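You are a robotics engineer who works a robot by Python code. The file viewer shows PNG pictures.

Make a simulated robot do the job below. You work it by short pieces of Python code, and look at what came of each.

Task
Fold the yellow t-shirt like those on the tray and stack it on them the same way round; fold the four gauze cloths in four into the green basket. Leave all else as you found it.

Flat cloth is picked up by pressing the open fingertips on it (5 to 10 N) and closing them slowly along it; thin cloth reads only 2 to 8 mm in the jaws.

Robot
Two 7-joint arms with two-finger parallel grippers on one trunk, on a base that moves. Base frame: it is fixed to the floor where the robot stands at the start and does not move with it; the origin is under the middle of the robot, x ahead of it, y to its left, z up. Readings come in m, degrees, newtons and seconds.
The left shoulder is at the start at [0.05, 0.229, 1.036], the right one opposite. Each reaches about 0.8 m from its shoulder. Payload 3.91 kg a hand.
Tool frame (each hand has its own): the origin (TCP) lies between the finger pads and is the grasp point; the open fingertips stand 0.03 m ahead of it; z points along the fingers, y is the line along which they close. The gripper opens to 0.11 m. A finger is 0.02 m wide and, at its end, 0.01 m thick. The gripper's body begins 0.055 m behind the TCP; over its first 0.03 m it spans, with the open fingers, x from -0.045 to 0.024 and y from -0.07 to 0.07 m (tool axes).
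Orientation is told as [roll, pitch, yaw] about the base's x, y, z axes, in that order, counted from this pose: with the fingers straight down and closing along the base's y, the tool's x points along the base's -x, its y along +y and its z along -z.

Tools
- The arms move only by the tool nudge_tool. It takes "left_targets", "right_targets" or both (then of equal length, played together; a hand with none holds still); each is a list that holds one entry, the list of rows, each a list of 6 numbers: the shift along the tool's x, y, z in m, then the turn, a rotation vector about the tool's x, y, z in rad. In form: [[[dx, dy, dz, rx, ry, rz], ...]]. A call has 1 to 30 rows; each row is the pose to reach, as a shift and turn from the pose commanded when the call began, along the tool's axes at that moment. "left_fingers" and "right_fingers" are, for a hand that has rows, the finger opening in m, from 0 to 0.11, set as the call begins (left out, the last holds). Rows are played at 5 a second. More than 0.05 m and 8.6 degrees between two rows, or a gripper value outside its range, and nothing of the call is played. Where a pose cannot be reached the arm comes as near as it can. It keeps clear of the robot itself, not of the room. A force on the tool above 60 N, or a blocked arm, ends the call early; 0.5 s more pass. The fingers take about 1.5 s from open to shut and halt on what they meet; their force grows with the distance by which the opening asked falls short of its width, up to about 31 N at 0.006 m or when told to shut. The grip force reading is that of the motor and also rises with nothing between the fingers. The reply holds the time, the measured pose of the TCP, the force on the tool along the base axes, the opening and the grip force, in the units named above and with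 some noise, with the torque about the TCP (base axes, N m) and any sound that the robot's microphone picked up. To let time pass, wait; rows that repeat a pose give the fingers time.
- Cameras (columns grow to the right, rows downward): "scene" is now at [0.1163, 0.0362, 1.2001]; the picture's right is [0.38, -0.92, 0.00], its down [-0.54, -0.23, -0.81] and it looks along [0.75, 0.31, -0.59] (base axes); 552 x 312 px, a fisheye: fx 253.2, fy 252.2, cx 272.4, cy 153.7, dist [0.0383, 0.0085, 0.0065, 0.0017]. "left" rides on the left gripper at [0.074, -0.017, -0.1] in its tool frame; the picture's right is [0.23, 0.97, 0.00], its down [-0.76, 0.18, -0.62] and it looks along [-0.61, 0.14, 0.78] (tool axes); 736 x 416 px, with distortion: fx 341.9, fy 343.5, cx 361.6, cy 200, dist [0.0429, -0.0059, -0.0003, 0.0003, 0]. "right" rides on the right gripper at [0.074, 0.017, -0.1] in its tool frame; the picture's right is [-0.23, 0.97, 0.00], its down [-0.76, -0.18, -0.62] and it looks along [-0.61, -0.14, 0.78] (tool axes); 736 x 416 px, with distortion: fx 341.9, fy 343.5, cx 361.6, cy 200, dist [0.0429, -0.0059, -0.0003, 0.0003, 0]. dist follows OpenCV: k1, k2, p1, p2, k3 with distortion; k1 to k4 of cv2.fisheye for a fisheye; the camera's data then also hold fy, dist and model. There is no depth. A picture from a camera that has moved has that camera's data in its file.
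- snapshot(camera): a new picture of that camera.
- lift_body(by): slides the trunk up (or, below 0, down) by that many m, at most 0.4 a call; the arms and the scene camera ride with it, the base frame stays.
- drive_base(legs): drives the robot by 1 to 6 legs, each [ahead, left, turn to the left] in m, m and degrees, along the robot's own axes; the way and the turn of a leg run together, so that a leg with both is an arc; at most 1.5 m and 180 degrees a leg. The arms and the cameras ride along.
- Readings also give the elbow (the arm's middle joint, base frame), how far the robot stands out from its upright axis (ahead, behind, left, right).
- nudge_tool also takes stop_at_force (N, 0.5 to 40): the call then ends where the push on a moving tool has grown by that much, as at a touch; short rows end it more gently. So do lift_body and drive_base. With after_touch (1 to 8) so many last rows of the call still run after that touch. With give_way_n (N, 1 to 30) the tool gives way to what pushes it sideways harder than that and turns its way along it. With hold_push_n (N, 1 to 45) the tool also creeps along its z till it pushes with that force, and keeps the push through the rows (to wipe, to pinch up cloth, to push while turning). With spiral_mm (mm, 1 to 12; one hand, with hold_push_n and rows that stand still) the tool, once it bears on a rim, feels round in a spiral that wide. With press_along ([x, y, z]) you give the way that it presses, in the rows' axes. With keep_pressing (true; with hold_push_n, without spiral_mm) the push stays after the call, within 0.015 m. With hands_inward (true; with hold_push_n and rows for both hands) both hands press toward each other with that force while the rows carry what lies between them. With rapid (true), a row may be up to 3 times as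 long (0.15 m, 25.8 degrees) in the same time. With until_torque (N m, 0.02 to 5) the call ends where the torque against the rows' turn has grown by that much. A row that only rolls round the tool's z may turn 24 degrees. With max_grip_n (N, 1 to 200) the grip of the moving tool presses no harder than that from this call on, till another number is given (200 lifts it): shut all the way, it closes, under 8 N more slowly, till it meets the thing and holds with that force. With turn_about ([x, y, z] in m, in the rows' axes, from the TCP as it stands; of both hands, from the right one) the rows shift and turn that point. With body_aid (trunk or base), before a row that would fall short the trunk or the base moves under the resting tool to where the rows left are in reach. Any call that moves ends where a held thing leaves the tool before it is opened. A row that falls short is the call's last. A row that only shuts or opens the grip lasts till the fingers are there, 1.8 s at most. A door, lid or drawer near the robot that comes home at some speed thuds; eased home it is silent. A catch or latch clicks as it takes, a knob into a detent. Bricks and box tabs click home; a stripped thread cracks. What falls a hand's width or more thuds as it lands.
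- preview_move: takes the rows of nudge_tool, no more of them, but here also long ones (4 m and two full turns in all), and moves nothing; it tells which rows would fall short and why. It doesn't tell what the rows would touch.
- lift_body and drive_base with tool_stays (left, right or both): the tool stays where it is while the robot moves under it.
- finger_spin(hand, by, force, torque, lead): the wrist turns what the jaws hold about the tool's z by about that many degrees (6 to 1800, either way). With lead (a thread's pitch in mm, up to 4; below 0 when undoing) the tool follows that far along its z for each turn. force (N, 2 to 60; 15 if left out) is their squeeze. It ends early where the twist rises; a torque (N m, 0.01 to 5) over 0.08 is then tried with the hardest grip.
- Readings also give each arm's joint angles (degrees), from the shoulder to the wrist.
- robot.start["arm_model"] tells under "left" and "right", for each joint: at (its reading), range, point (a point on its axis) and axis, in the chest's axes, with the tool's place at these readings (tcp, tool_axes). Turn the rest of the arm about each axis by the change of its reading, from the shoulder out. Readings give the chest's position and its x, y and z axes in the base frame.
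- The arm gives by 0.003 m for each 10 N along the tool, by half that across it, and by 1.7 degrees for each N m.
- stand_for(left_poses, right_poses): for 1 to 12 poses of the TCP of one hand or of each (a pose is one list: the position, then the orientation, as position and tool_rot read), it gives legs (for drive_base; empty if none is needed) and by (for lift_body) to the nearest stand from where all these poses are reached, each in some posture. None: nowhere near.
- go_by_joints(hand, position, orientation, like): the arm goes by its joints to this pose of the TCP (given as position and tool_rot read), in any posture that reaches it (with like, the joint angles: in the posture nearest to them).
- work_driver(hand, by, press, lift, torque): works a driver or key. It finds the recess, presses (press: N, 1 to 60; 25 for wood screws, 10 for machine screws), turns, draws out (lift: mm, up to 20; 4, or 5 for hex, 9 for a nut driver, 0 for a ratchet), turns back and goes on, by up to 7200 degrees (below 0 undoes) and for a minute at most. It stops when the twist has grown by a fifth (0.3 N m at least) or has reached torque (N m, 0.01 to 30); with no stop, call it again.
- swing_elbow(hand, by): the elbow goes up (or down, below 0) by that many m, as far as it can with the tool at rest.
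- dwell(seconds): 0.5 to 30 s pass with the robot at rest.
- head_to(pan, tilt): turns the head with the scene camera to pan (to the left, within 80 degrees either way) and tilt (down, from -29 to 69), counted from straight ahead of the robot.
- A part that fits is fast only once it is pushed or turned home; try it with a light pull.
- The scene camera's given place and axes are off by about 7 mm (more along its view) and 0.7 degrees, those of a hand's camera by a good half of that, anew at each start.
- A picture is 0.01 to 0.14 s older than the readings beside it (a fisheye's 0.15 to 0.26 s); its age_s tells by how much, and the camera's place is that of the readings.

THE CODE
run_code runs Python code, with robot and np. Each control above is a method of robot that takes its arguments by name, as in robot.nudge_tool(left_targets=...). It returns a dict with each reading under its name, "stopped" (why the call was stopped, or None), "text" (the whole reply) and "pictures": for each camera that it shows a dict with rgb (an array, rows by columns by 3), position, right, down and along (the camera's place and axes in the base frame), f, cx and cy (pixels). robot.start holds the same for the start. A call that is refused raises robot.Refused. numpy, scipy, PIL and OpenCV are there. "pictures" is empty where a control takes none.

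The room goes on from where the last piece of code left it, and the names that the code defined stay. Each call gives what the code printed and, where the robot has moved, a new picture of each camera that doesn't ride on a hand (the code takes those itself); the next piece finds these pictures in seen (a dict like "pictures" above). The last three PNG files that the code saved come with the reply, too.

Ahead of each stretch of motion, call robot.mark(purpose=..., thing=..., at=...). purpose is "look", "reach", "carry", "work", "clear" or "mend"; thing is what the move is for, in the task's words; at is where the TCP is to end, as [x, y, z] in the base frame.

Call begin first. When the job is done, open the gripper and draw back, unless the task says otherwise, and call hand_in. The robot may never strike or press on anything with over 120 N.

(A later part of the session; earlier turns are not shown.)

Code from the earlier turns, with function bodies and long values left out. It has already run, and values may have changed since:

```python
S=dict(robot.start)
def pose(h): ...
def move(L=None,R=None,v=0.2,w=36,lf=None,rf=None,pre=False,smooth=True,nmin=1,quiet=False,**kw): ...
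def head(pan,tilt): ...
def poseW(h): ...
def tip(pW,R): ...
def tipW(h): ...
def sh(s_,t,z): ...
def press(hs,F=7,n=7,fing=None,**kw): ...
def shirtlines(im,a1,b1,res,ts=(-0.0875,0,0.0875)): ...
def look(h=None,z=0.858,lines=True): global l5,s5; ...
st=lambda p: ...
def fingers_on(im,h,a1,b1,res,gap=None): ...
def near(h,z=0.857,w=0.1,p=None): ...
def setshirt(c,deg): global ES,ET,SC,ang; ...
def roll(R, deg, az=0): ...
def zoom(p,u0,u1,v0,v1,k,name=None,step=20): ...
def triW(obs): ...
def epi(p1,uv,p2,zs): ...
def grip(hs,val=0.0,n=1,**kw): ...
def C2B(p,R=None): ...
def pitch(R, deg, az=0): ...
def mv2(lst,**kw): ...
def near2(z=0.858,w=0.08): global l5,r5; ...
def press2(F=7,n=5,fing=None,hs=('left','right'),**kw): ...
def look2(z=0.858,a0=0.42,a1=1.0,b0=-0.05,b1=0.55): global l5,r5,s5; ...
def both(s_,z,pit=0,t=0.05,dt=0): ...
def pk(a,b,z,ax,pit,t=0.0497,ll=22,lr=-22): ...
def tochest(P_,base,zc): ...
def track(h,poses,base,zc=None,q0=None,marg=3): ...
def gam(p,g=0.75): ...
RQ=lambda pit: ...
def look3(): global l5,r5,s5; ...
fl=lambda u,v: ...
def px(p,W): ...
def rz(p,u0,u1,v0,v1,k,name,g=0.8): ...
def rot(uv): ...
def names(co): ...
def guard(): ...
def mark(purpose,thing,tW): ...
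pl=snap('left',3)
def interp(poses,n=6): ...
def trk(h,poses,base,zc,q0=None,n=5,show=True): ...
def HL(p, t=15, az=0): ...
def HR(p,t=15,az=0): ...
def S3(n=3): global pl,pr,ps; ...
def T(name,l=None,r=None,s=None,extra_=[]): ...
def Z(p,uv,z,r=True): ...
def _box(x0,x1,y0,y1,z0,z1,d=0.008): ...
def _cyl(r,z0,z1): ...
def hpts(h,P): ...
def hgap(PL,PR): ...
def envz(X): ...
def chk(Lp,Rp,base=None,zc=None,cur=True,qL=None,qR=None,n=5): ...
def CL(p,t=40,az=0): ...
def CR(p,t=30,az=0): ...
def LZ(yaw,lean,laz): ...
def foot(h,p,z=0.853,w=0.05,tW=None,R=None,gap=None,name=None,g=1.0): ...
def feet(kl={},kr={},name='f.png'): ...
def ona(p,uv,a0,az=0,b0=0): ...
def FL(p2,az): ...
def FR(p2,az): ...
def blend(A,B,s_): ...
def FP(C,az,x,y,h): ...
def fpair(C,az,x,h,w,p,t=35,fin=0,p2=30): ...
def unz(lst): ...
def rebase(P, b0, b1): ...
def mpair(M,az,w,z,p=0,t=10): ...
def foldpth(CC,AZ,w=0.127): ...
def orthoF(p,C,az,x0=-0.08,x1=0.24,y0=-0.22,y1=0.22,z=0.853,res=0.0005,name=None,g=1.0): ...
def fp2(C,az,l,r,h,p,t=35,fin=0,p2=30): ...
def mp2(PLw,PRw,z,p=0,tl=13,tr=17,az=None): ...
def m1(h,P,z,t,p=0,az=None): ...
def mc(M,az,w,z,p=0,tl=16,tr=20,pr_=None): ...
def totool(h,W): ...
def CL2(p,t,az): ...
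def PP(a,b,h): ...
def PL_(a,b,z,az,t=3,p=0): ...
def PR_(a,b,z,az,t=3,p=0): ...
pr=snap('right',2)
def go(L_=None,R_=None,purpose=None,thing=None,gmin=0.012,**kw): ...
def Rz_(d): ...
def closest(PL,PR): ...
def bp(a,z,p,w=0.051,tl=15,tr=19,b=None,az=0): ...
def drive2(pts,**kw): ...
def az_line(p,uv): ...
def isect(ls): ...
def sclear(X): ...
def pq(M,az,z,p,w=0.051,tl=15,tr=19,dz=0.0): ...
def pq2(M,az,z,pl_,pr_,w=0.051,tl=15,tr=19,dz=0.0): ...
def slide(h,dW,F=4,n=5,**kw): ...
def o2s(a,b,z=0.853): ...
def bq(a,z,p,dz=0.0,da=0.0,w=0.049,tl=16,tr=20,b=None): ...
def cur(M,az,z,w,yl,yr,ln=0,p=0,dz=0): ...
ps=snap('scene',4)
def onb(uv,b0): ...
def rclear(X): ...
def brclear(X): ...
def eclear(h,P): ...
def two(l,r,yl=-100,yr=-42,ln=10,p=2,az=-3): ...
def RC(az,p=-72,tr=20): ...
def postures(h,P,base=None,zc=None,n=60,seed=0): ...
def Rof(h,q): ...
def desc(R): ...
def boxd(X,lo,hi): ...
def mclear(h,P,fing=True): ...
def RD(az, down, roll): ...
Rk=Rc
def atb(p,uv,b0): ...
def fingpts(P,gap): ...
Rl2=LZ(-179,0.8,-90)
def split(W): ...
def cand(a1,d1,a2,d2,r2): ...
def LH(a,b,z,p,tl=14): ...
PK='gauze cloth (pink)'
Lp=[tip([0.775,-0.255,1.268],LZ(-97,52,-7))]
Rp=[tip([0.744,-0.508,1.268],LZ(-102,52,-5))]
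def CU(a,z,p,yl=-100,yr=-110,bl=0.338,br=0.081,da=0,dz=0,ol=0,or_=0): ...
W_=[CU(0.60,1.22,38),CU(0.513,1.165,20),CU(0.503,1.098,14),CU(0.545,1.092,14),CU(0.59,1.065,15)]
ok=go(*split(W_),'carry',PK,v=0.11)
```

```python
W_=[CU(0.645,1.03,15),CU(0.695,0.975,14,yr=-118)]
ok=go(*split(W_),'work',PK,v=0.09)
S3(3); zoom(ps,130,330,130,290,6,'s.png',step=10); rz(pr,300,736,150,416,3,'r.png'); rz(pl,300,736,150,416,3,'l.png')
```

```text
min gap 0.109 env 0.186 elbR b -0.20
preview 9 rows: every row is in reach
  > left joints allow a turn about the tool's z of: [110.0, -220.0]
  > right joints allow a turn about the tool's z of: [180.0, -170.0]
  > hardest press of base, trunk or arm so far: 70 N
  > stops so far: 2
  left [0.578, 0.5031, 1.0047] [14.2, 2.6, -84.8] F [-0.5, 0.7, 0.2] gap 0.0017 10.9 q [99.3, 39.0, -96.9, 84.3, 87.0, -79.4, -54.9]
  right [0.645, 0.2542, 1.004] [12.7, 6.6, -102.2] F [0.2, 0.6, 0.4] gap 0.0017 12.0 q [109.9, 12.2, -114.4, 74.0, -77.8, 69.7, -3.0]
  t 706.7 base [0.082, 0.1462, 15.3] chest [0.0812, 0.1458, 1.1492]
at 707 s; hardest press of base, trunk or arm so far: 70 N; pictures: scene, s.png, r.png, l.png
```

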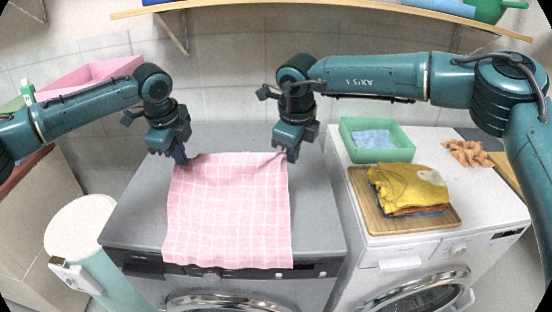

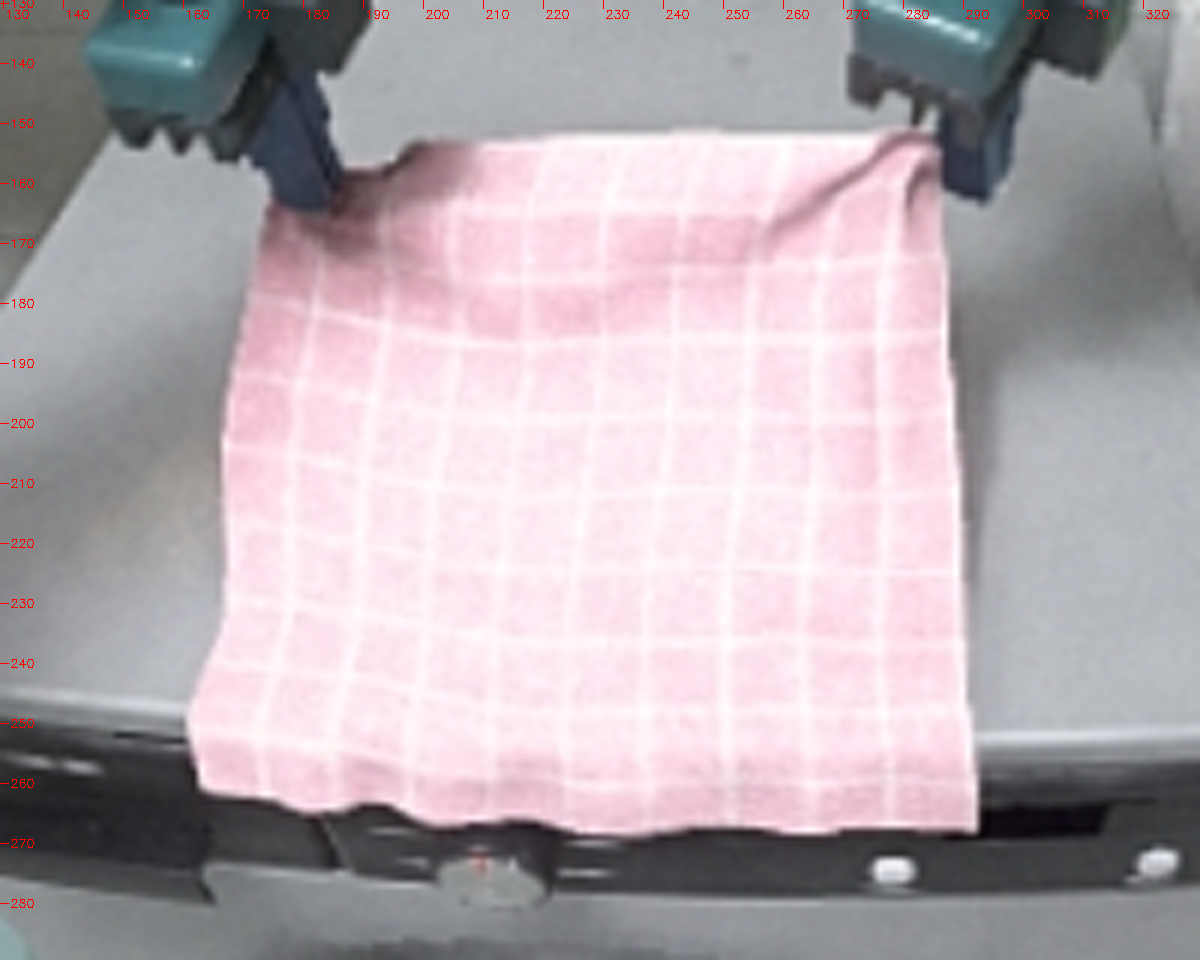

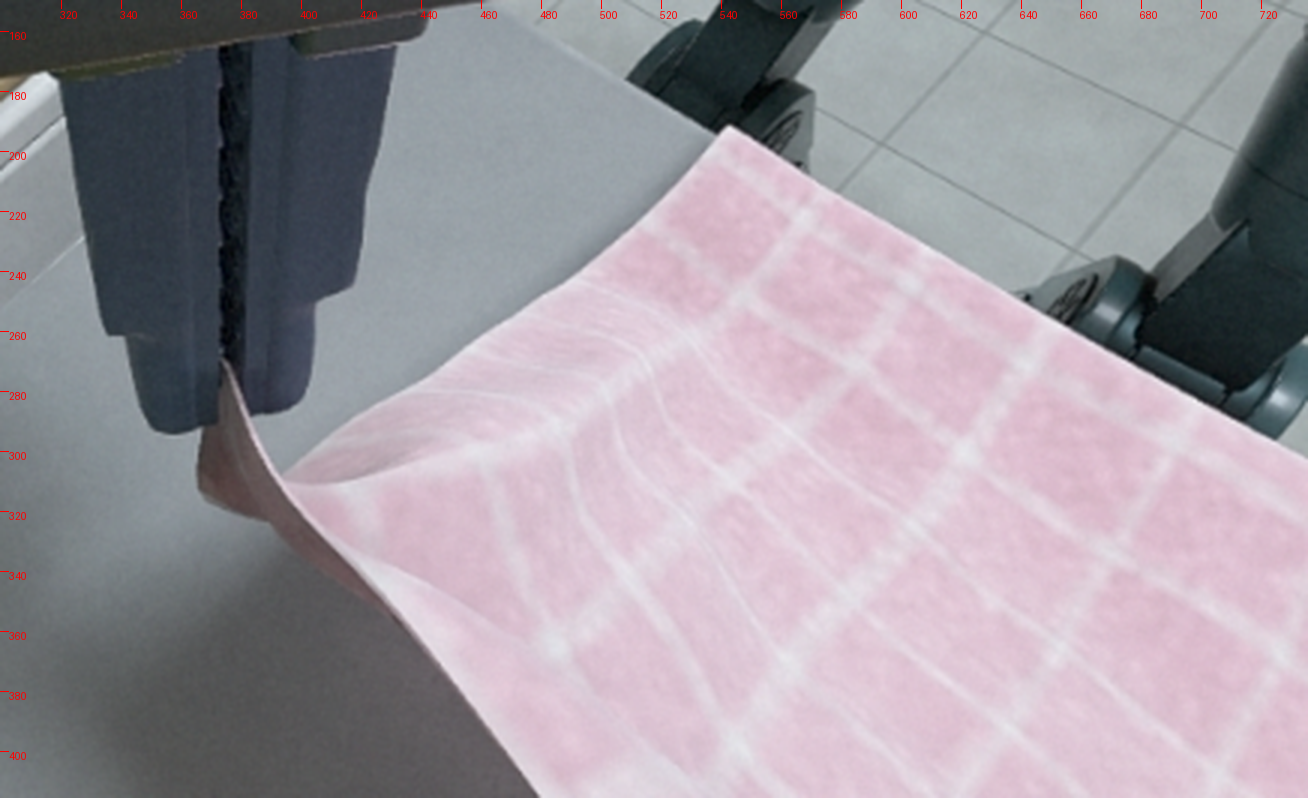

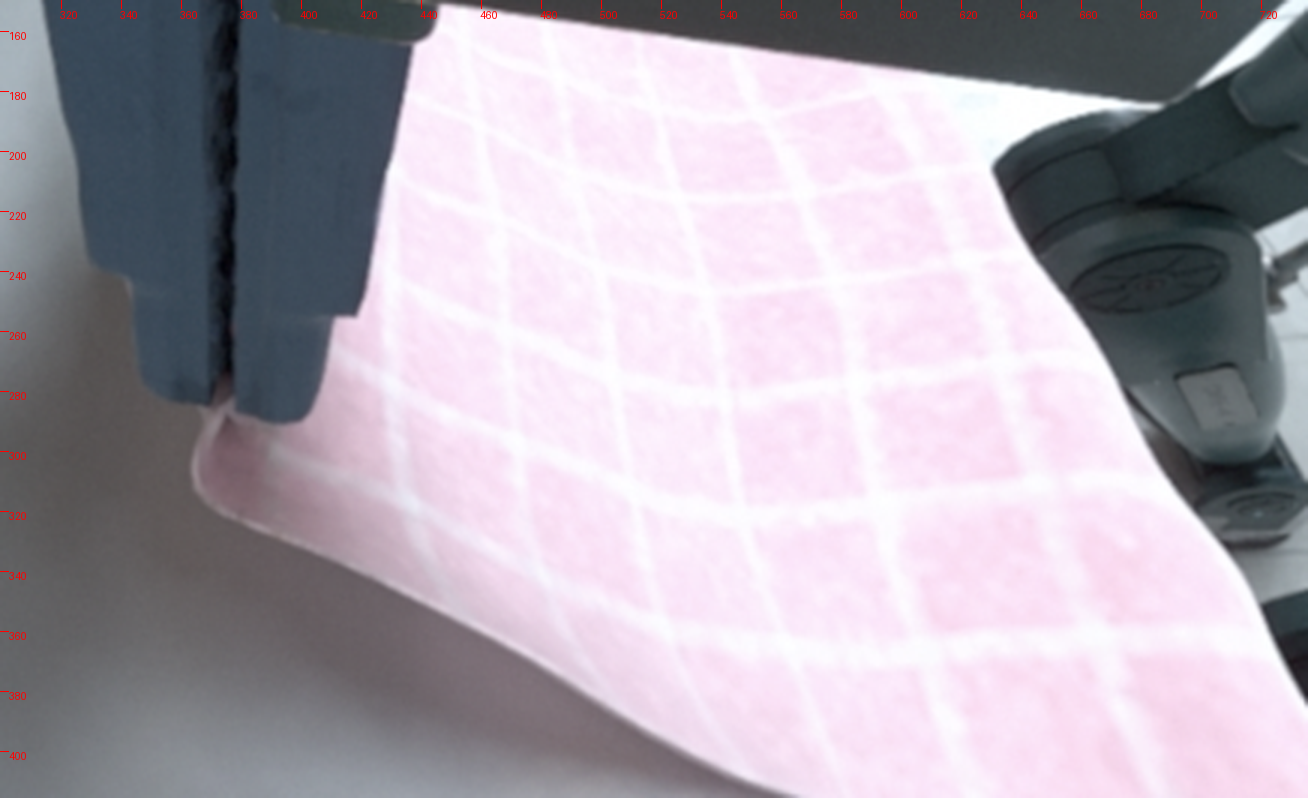

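```python
print('R line8',Z(pr,(536,202),0.853),Z(pr,(568,224),0.853),'line7',Z(pr,(517,226),0.854),Z(pr,(547,249),0.854),'edge',Z(pr,(500,172),0.8505))
print('L line8',Z(pl,(663,360),0.853),Z(pl,(646,312),0.853),'line7',Z(pl,(610,366),0.854))
print('scene',Z(ps,(291,248.5),0.853,False),Z(ps,(164,240.5),0.853,False),Z(ps,(175,241.5),0.853,False),'edge',Z(ps,(300,253),0.8505,False),Z(ps,(150,247),0.8505,False))
```

```text
R line8 [0.5495 0.0852 0.853 ] [0.5505 0.1137 0.853 ] line7 [0.5772 0.0881 0.854 ] [0.5784 0.1153 0.854 ] edge [0.5424 0.0448 0.8505]
L line8 [0.5513 0.3428 0.853 ] [0.5485 0.3141 0.853 ] line7 [0.5795 0.3465 0.854 ]
scene [0.5473 0.0858 0.853 ] [0.5525 0.3716 0.853 ] [0.5526 0.3442 0.853 ] edge [0.5371 0.0669 0.8505] [0.5322 0.4013 0.8505]
at 707 s; hardest press of base, trunk or arm so far: 70 N; pictures: none, as the robot has not moved
```

```python
W_=[CU(0.709,0.979,14,yr=-118)]
ok=go(*split(W_),'work',PK,v=0.04)
S3(2); print('R line8',Z(ps,(291,248.5),0.853,False)); zoom(ps,130,330,130,290,5,'s0.png',step=10)
W_=[CU(0.70,0.942,12,yr=-122),CU(0.64,0.94,6,yl=-98,yr=-128,bl=0.341,br=0.083),CU(0.588,0.914,2,yl=-96,yr=-134,bl=0.343,br=0.085),CU(0.553,0.886,0,yl=-95,yr=-138,bl=0.345,br=0.086)]
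ok=go(*split(W_),'work',PK,v=0.08)
S3(3); zoom(ps,130,330,160,290,6,'s.png',step=10); rz(pr,150,650,150,416,3,'r.png'); rz(pl,150,650,150,416,3,'l.png')
```

```text
min gap 0.111 env 0.171 elbR b -0.15
preview 3 rows: every row is in reach
  > left joints allow a turn about the tool's z of: [110.0, -230.0]
  > right joints allow a turn about the tool's z of: [190.0, -160.0]
  > hardest press of base, trunk or arm so far: 70 N
  > stops so far: 2
  left [0.5917, 0.5057, 1.0081] [13.7, 2.4, -84.8] F [-0.5, 0.7, 0.2] gap 0.0017 11.4 q [99.0, 36.6, -96.3, 79.3, 87.9, -80.1, -57.6]
  right [0.6571, 0.2575, 1.0085] [12.2, 6.3, -102.7] F [0.2, 0.6, 0.5] gap 0.0017 12.1 q [109.0, 10.6, -113.7, 69.1, -76.7, 71.2, -6.0]
  t 708.0 base [0.082, 0.1462, 15.3] chest [0.0811, 0.1457, 1.1492]
R line8 [0.5472 0.0858 0.853 ]
min gap 0.111 env 0.120 elbR b -0.17
preview 14 rows: every row is in reach
  > left joints allow a turn about the tool's z of: [130.0, -210.0]
  > right joints allow a turn about the tool's z of: [150.0, -200.0]
  > hardest press of base, trunk or arm so far: 70 N
  > stops so far: 2
  left [0.4466, 0.4751, 0.9166] [-0.4, -0.1, -80.5] F [-0.2, 0.7, 0.2] gap 0.0017 10.7 q [92.4, 50.6, -101.0, 107.2, 89.1, -81.0, -39.5]
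  right [0.5133, 0.2246, 0.9154] [0.0, 0.0, -123.2] F [0.7, 0.7, 0.4] gap 0.0017 12.8 q [106.6, 16.1, -118.5, 97.1, -75.7, 65.2, 32.6]
  t 711.8 base [0.082, 0.1462, 15.3] chest [0.0813, 0.1456, 1.1497]
at 712 s; hardest press of base, trunk or arm so far: 70 N; pictures: scene, s.png, r.png, l.png
```

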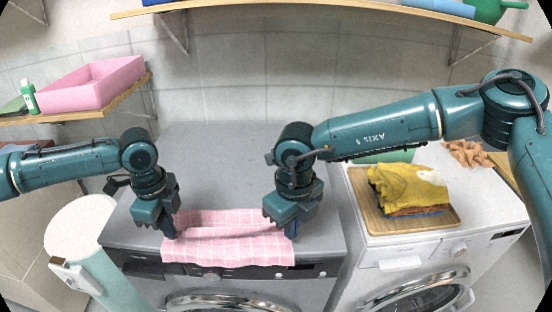

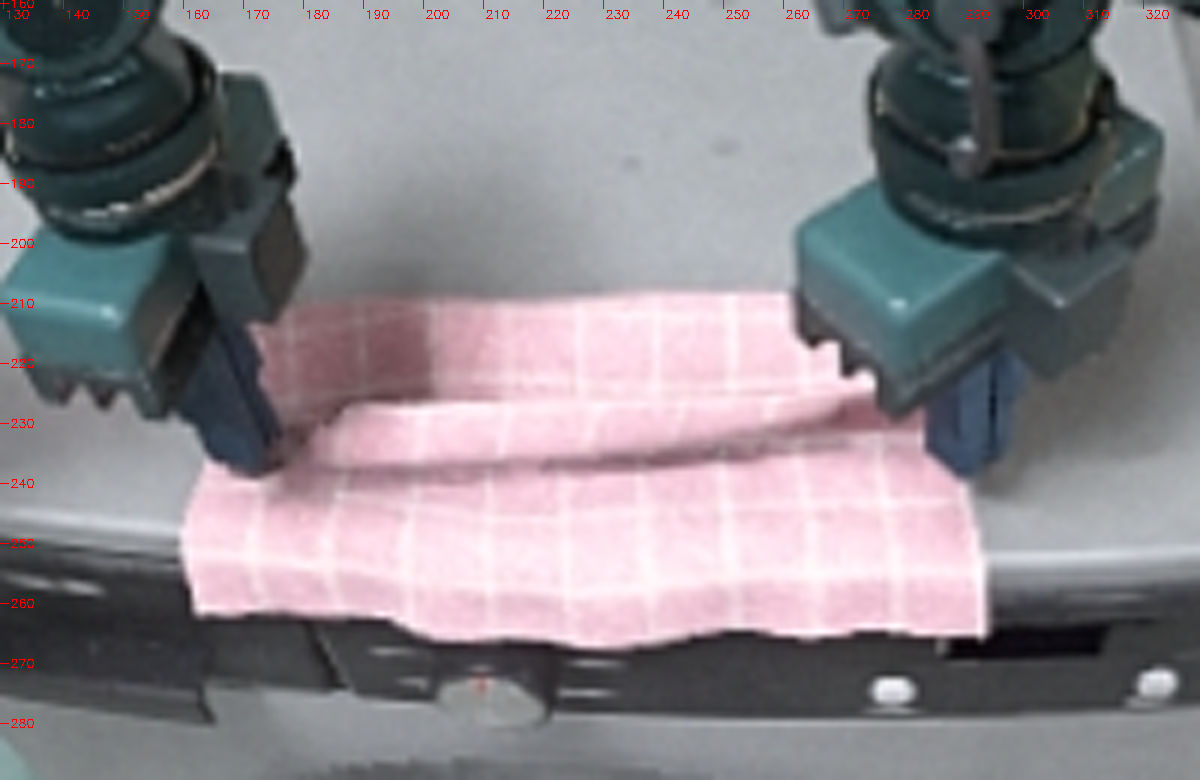

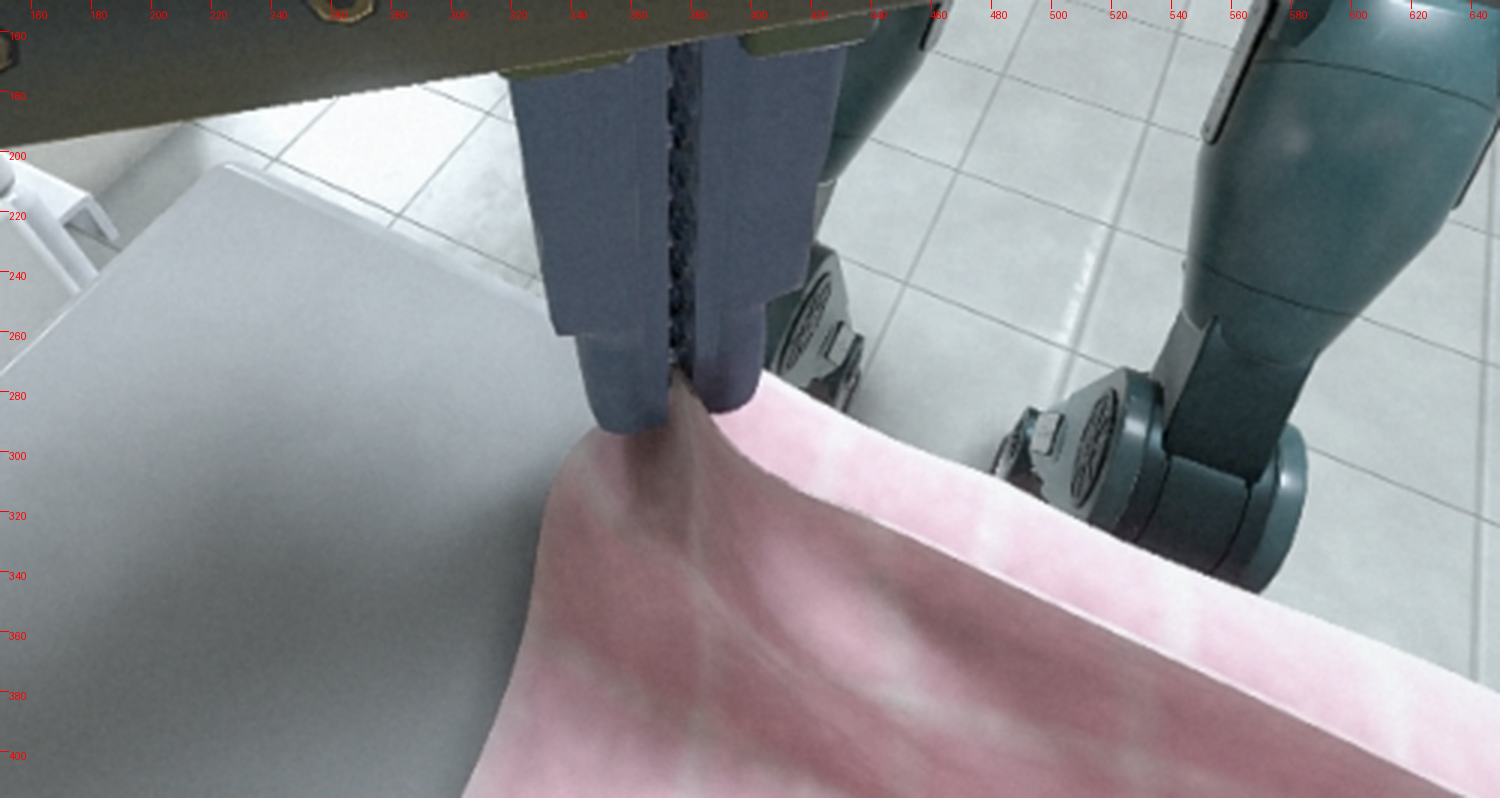

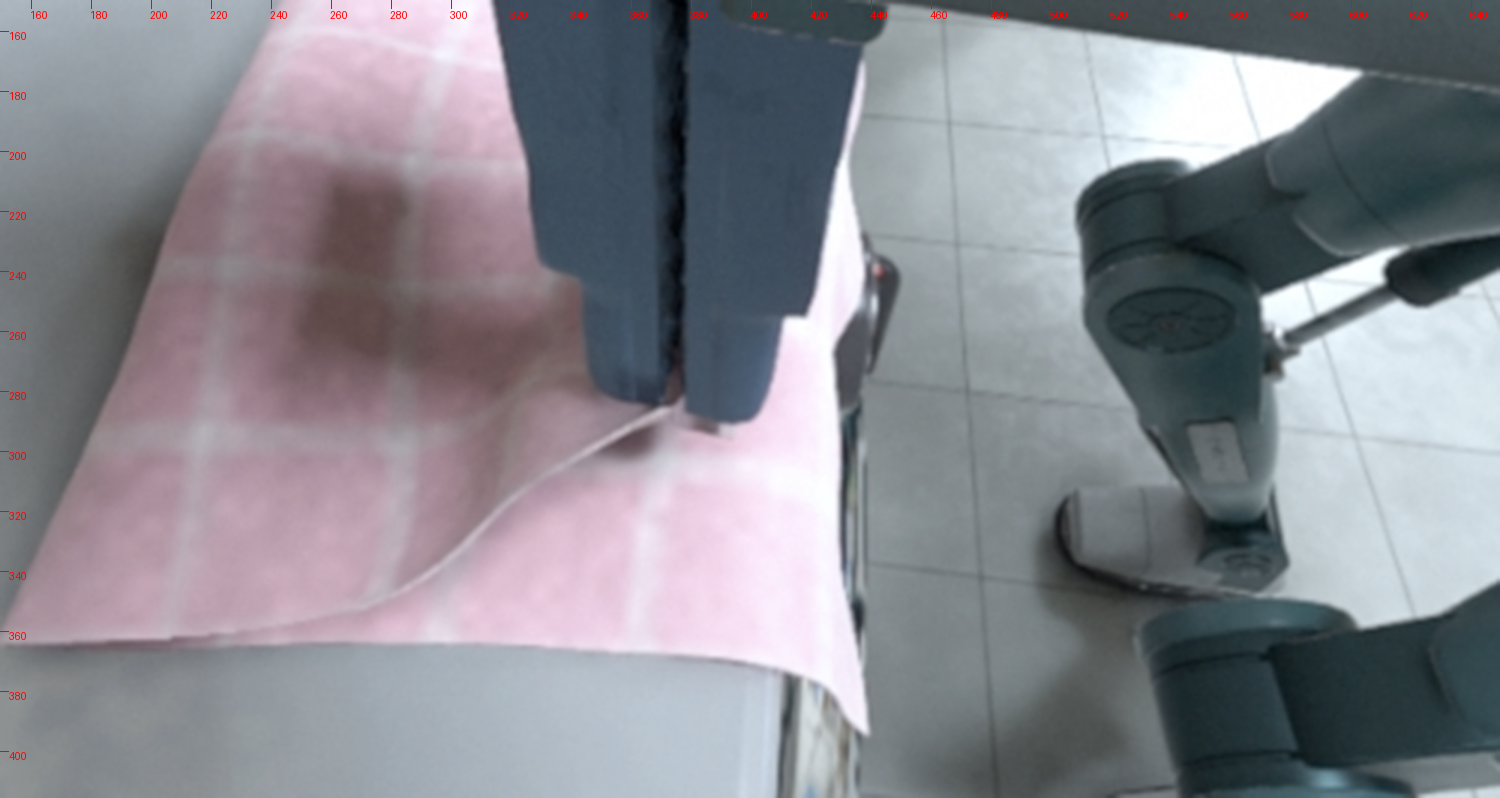

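```python
Lp=[tip([0.540,0.349,0.874],LZ(-95,10,15)),tip([0.530,0.352,0.863],LZ(-95,18,15))]
Rp=[tip([0.530,0.087,0.874],LZ(-138,14,-35)),tip([0.512,0.088,0.860],LZ(-138,28,-35))]
chk(Lp,Rp)
ok=go(Lp,Rp,'work',PK,v=0.05)
S3(3); zoom(ps,130,330,160,290,6,'s.png',step=10); rz(pr,200,650,150,416,3,'r.png'); rz(pl,150,600,150,416,3,'l.png')
```

```text
0 L 0.000 [92, 51, -101, 108, 89, -81, -39] R 0.000 [107, 16, -118, 97, -76, 65, 33] elbR b -0.17 z 1.23 elbL z 1.15 gap 0.137 env 0.120 0.119
1 L 0.000 [92, 55, -104, 119, 75, -77, -29] R 0.000 [111, 8, -124, 107, -89, 64, 53] elbR b -0.17 z 1.23 elbL z 1.15 gap 0.111 env 0.105 0.104
2 L 0.000 [90, 57, -107, 127, 61, -76, -21] R 0.000 [113, -3, -128, 112, -98, 69, 72] elbR b -0.12 z 1.25 elbL z 1.14 gap 0.084 env 0.094 0.102
min gap 0.084 env 0.094 elbR b -0.17
preview 8 rows: every row is in reach
  > left joints allow a turn about the tool's z of: [160.0, -200.0]
  > right joints allow a turn about the tool's z of: [100.0, -240.0]
  > hardest press of base, trunk or arm so far: 70 N
  > stops so far: 2
  left [0.4152, 0.4715, 0.8914] [17.2, 6.2, -79.1] F [-0.4, 0.7, 0.2] gap 0.0017 11.2 q [90.7, 56.5, -107.4, 126.0, 61.5, -75.5, -20.3]
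  right [0.4594, 0.2212, 0.887] [27.4, 6.4, -121.7] F [0.7, 0.8, 0.8] gap 0.0017 12.5 q [113.0, -3.3, -128.4, 111.7, -98.4, 68.9, 72.1]
  t 713.7 base [0.082, 0.1462, 15.3] chest [0.0811, 0.1457, 1.1501]
at 714 s; hardest press of base, trunk or arm so far: 70 N; pictures: scene, s.png, r.png, l.png
```

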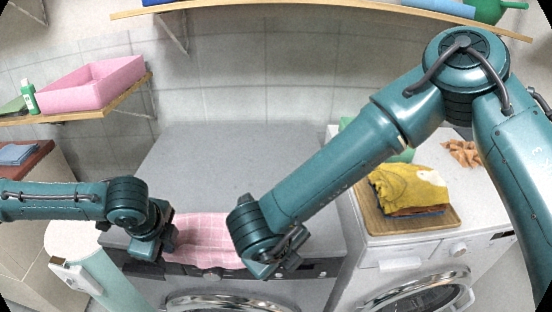

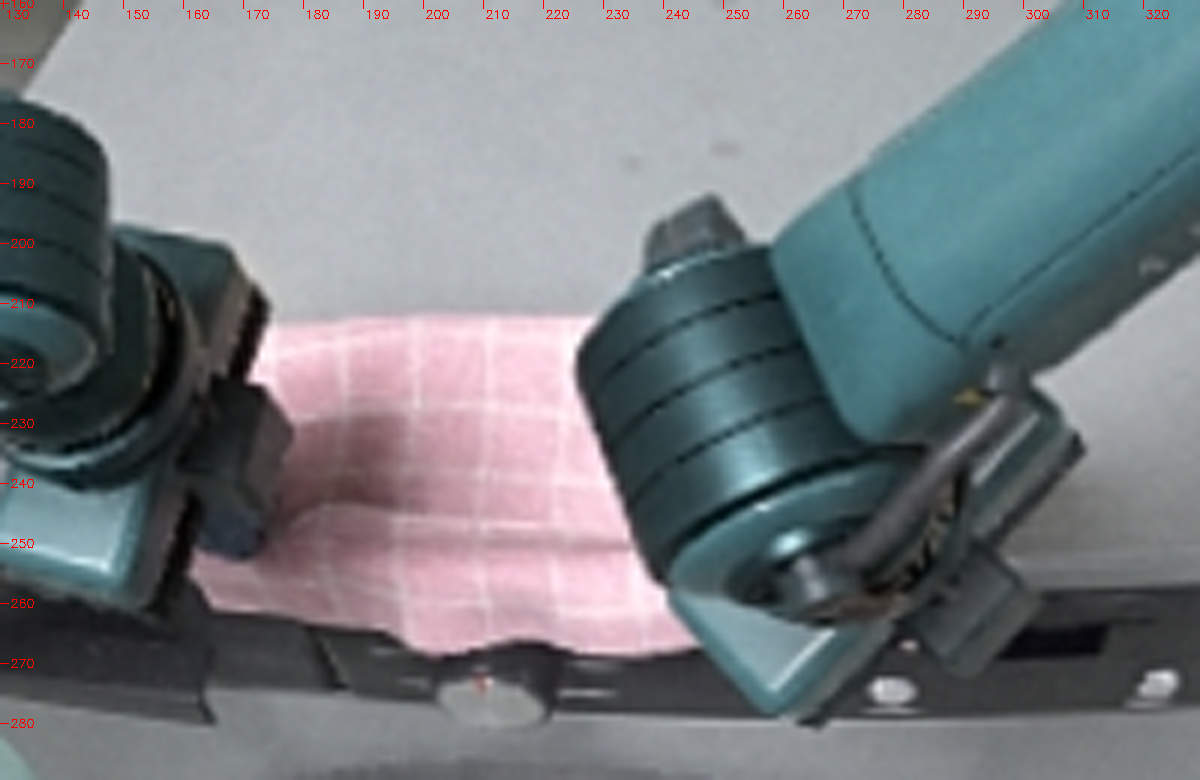

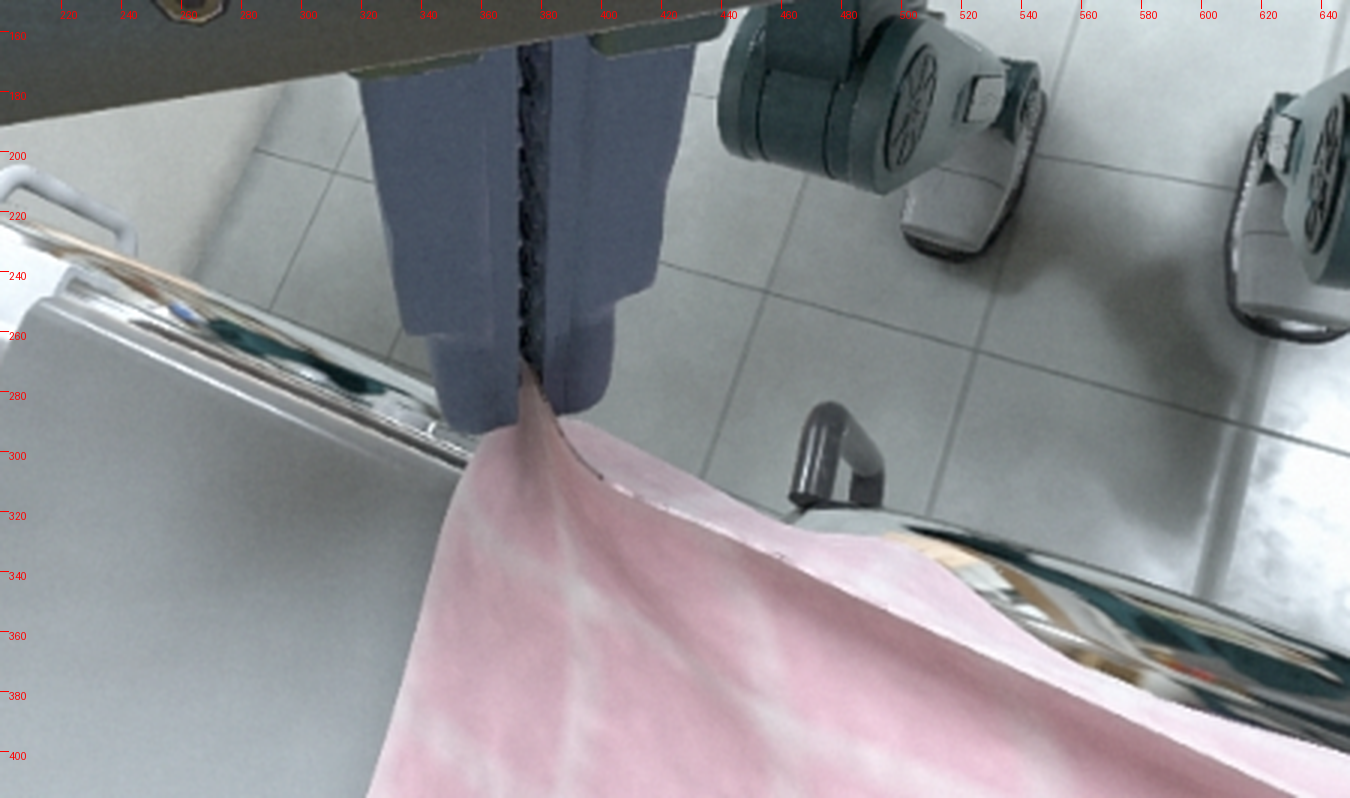

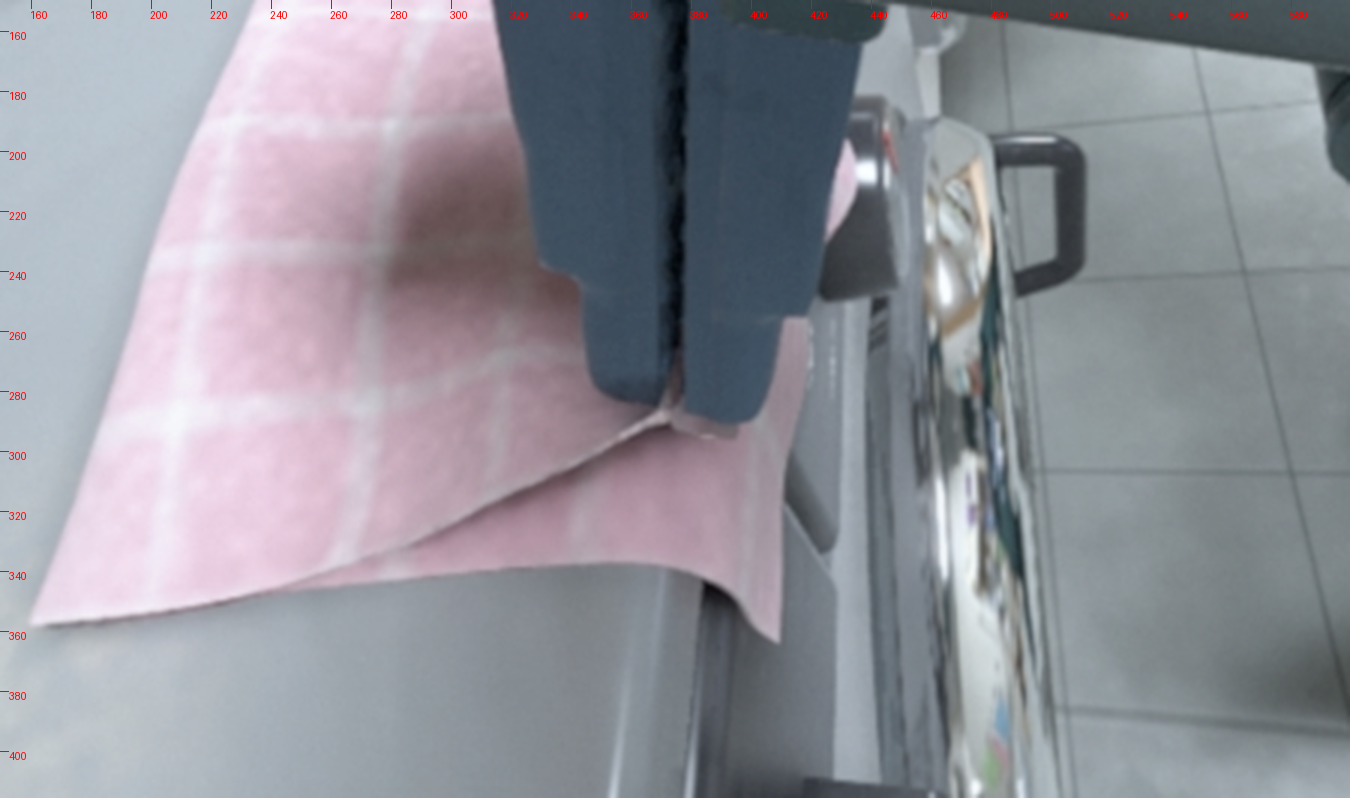

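```python
mark('clear',PK,[0.49,0.09,0.91])
grip(('left','right'),0.02,1)
Lp=[tip([0.523,0.357,0.872],LZ(-95,18,15)),tip([0.522,0.362,0.90],LZ(-100,14,10))]
Rp=[tip([0.503,0.085,0.868],LZ(-138,28,-35)),tip([0.490,0.075,0.892],LZ(-142,18,-15))]
ok=go(Lp,Rp,'clear',PK,v=0.06)
S3(3); zoom(ps,130,330,160,290,6,'s.png',step=10); rz(pr,200,650,150,416,3,'r.png'); rz(pl,150,600,150,416,3,'l.png')
```

```text
left tip [0.5298 0.3521 0.8628] F [-0.5, 0.8, 0.2] gap 0.0197 0.1 t 714.5
  right tip [0.5124 0.0883 0.8604] F [0.9, 0.8, 0.9] gap 0.0197 0.1 t 714.5
min gap 0.085 env 0.094 elbR b -0.15
preview 5 rows: every row is in reach
  > left joints allow a turn about the tool's z of: [140.0, -210.0]
  > right joints allow a turn about the tool's z of: [100.0, -240.0]
  > hardest press of base, trunk or arm so far: 70 N
  > stops so far: 2
  left [0.4062, 0.4801, 0.929] [13.2, 4.4, -84.6] F [-0.5, 0.8, 0.1] gap 0.0197 0.0 q [95.4, 60.9, -104.0, 126.6, 72.9, -77.4, -32.4]
  right [0.4452, 0.1975, 0.9195] [14.5, 10.7, -125.7] F [0.6, 0.7, 0.8] gap 0.0197 0.0 q [116.7, 11.2, -124.5, 122.4, -98.3, 62.1, 72.3]
  t 716.7 base [0.082, 0.1462, 15.3] chest [0.0812, 0.1456, 1.1501]
at 717 s; hardest press of base, trunk or arm so far: 70 N; pictures: scene, s.png, r.png, l.png
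```

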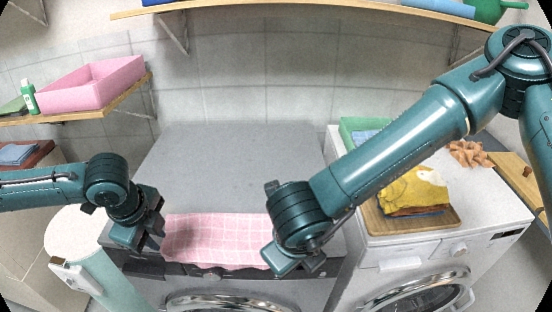

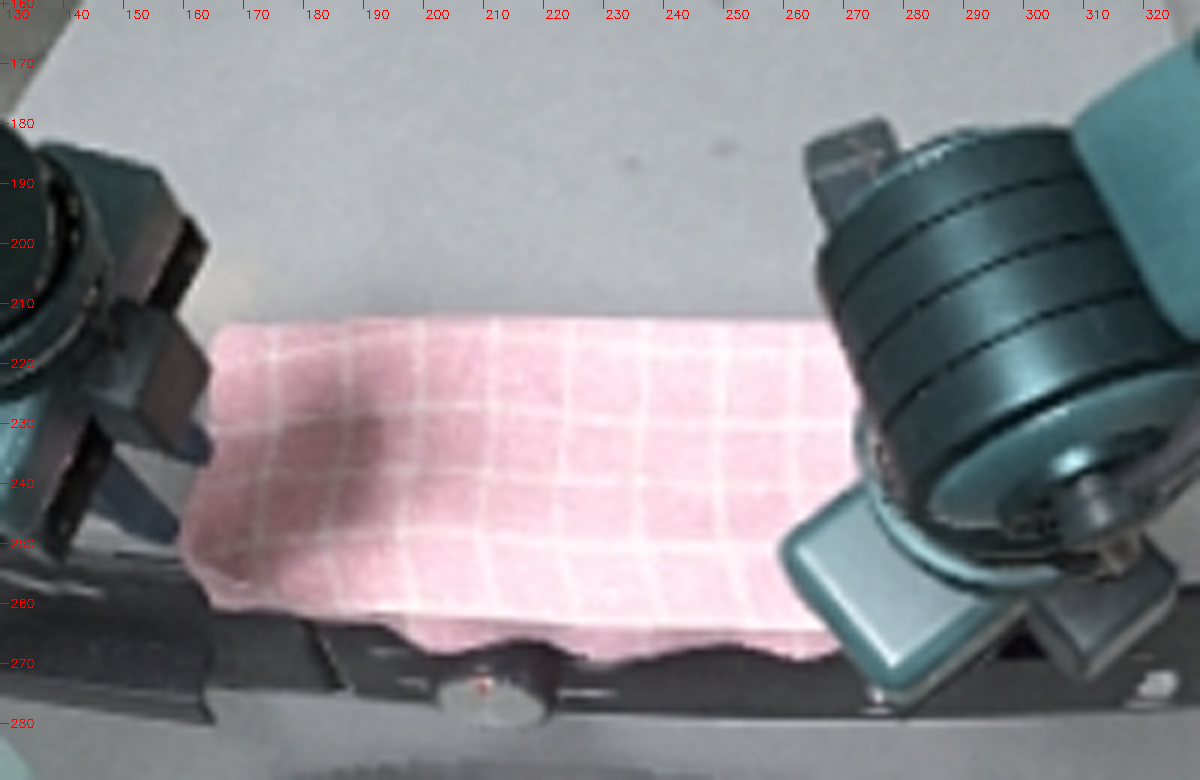

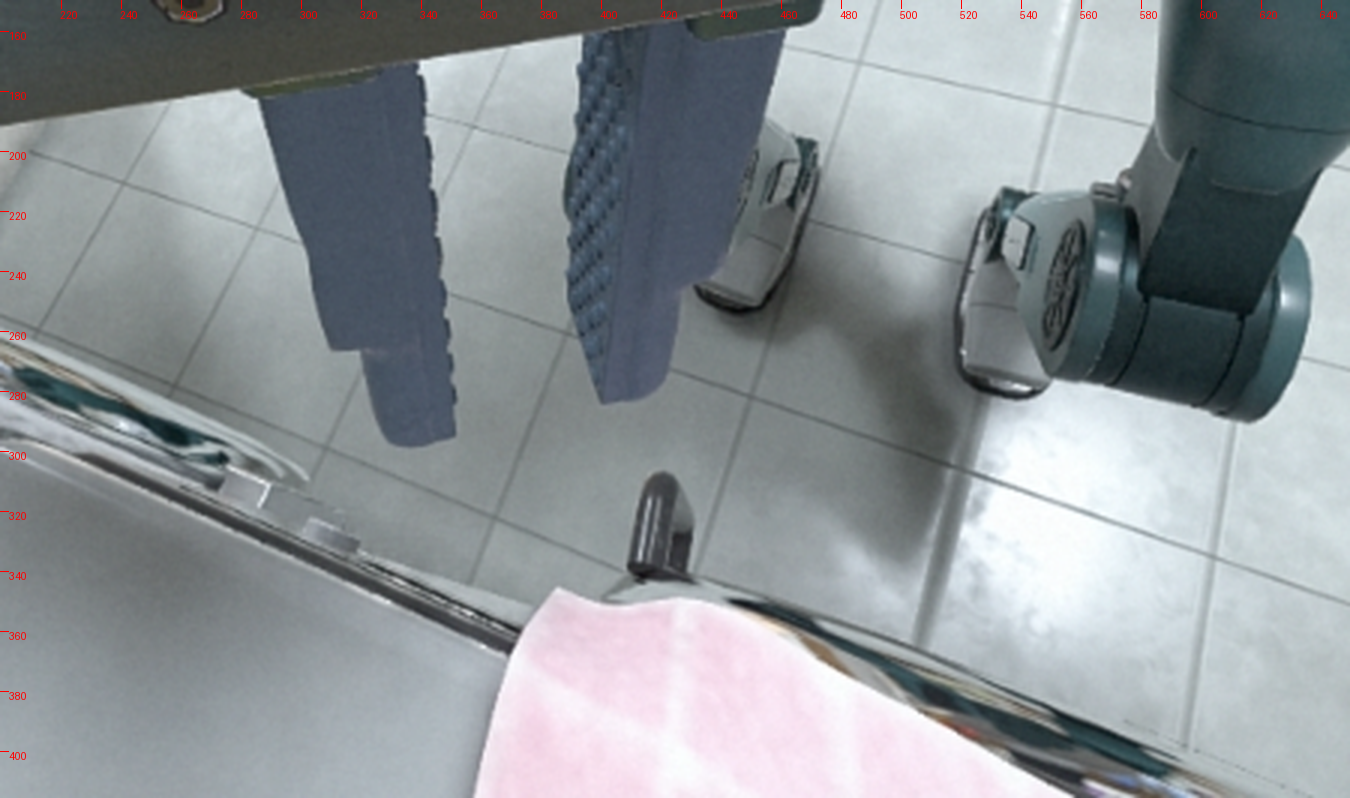

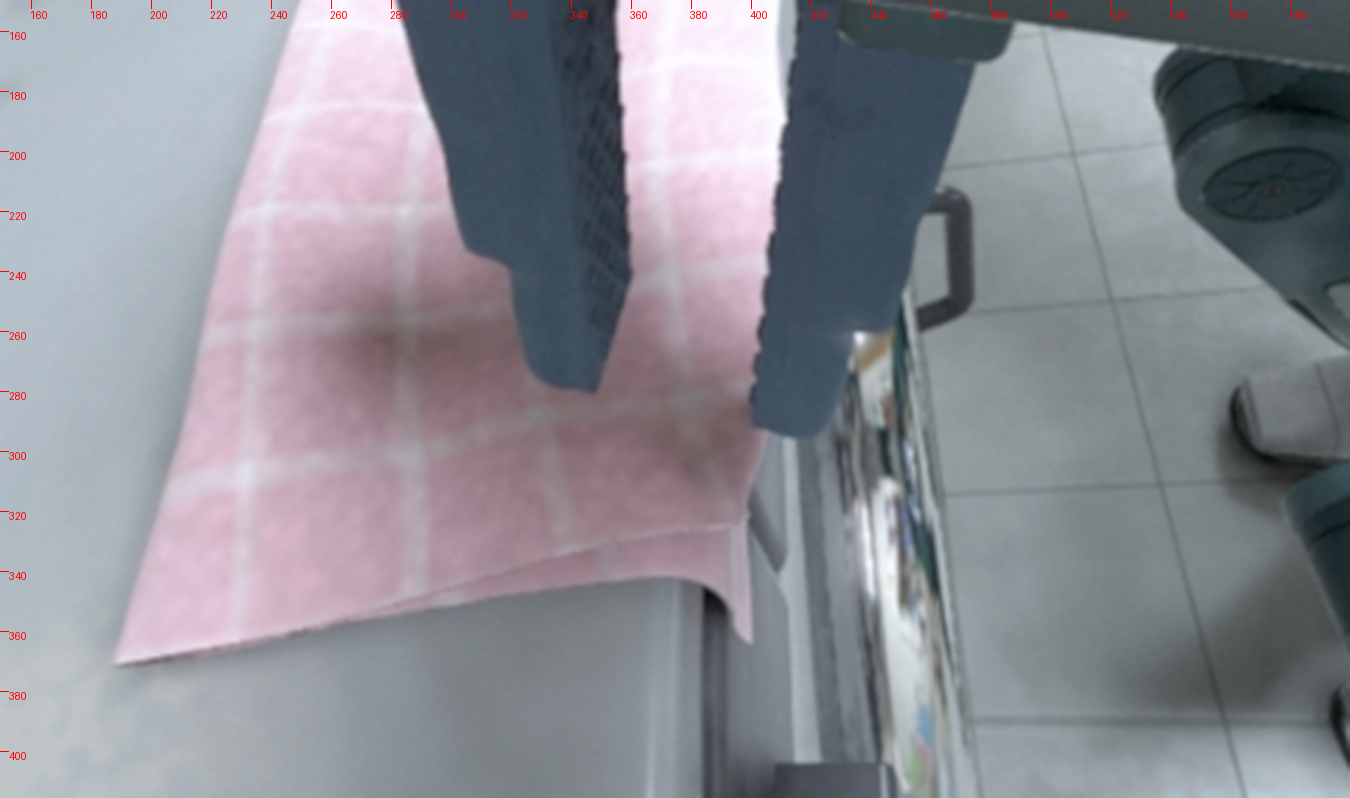

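```python
print(Z(pr,(383,345),0.845),Z(pr,(360,400),0.854), Z(ps,(260,212.5),0.856,False))
Rp=[tip([0.475,0.05,0.893],LZ(-155,22,85)),tip([0.462,0.035,0.883],RD(103,42,30)),tip([0.46,0.04,0.866],RD(85,22,22)),tip([0.478,0.056,0.836],Rk)]
Lp=[tip([0.56,0.32,0.925],LZ(-122,8,0)),tip([0.605,0.25,0.93],LZ(-148,3,0)),tip([0.635,0.17,0.92],LZ(-170,0,0)),tip([0.638,0.118,0.89],Rl2)]
chk(Lp,Rp)
print(np.round([mclear('right',P) for P in interp([pose('right')]+Rp,4)],3))
print(move(L=Lp,R=Rp,pre=True,w=40)['text'][:400])
```

```text
[0.517  0.0816 0.845 ] [0.5432 0.0824 0.854 ] [0.6496 0.1566 0.856 ]
0 L 0.000 [95, 61, -104, 127, 73, -78, -32] R 0.000 [117, 11, -124, 122, -98, 62, 72] elbR b -0.15 z 1.28 elbL z 1.16 gap 0.148 env 0.134 0.143
1 L 0.000 [98, 50, -101, 114, 86, -80, -58] R 0.000 [110, 41, -124, 126, -87, 43, 54] elbR b -0.30 z 1.22 elbL z 1.16 gap 0.159 env 0.137 0.103
2 L 0.000 [97, 33, -99, 95, 93, -82, -86] R 0.000 [88, 59, -112, 117, -53, 41, -11] elbR b -0.36 z 1.14 elbL z 1.18 gap 0.168 env 0.155 0.046
3 L 0.000 [94, 16, -98, 77, 95, -84, -110] R 0.000 [62, 67, -99, 119, -28, 24, -33] elbR b -0.39 z 1.08 elbL z 1.17 gap 0.167 env 0.154 0.030
4 L 0.000 [90, 7, -99, 68, 94, -82, -118] R 0.000 [6, 58, -56, 127, -22, -11, -49] elbR b -0.39 z 0.97 elbL z 1.15 gap 0.163 env 0.123 0.031
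[0.135 0.132 0.123 0.113 0.101 0.086 0.072 0.06  0.048 0.04  0.033 0.03  0.033 0.025 0.029 0.044 0.062]
preview 18 rows: every row is in reach
every row is in reach
at 717 s; hardest press of base, trunk or arm so far: 70 N; pictures: scene
```

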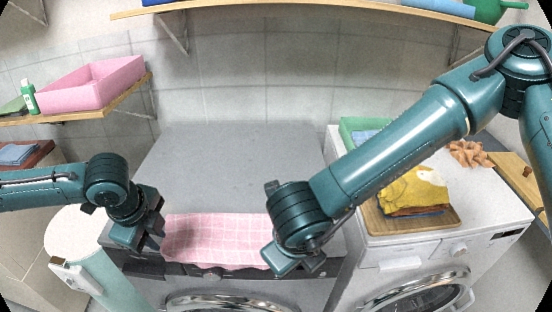

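```python
ok=go(Lp,Rp,'reach',PK,w=40,lf=0.026,rf=0.058)
S3(4); rz(pr,280,520,240,416,5,'r.png',g=1.5); zoom(ps,240,330,195,300,9,'s.png',step=10); foot('left',pl,z=0.854,w=0.05,tW=[0.634,0.10,0.854],name='f.png',g=2.0);
```

```text
min gap 0.157 env 0.024 elbR b -0.39
preview 18 rows: every row is in reach
  > left joints allow a turn about the tool's z of: [50.0, -290.0]
  > right joints allow a turn about the tool's z of: [340.0, -190.0]
  > hardest press of base, trunk or arm so far: 70 N
  > stops so far: 2
  left [0.5866, 0.2773, 0.9189] [0.8, -0.2, -164.3] F [-0.4, 0.9, 0.2] gap 0.0258 0.0 q [90.5, 6.4, -98.8, 67.4, 94.4, -81.5, -119.2]
  right [0.4369, 0.1499, 0.8458] [-71.9, 17.4, 161.9] F [0.8, 0.0, 0.2] gap 0.0577 0.1 q [6.8, 58.3, -56.6, 127.7, -23.0, -12.6, -47.4]
  t 720.8 base [0.082, 0.1462, 15.3] chest [0.081, 0.1455, 1.1488]
at 721 s; hardest press of base, trunk or arm so far: 70 N; pictures: scene, r.png, s.png, f.png
```

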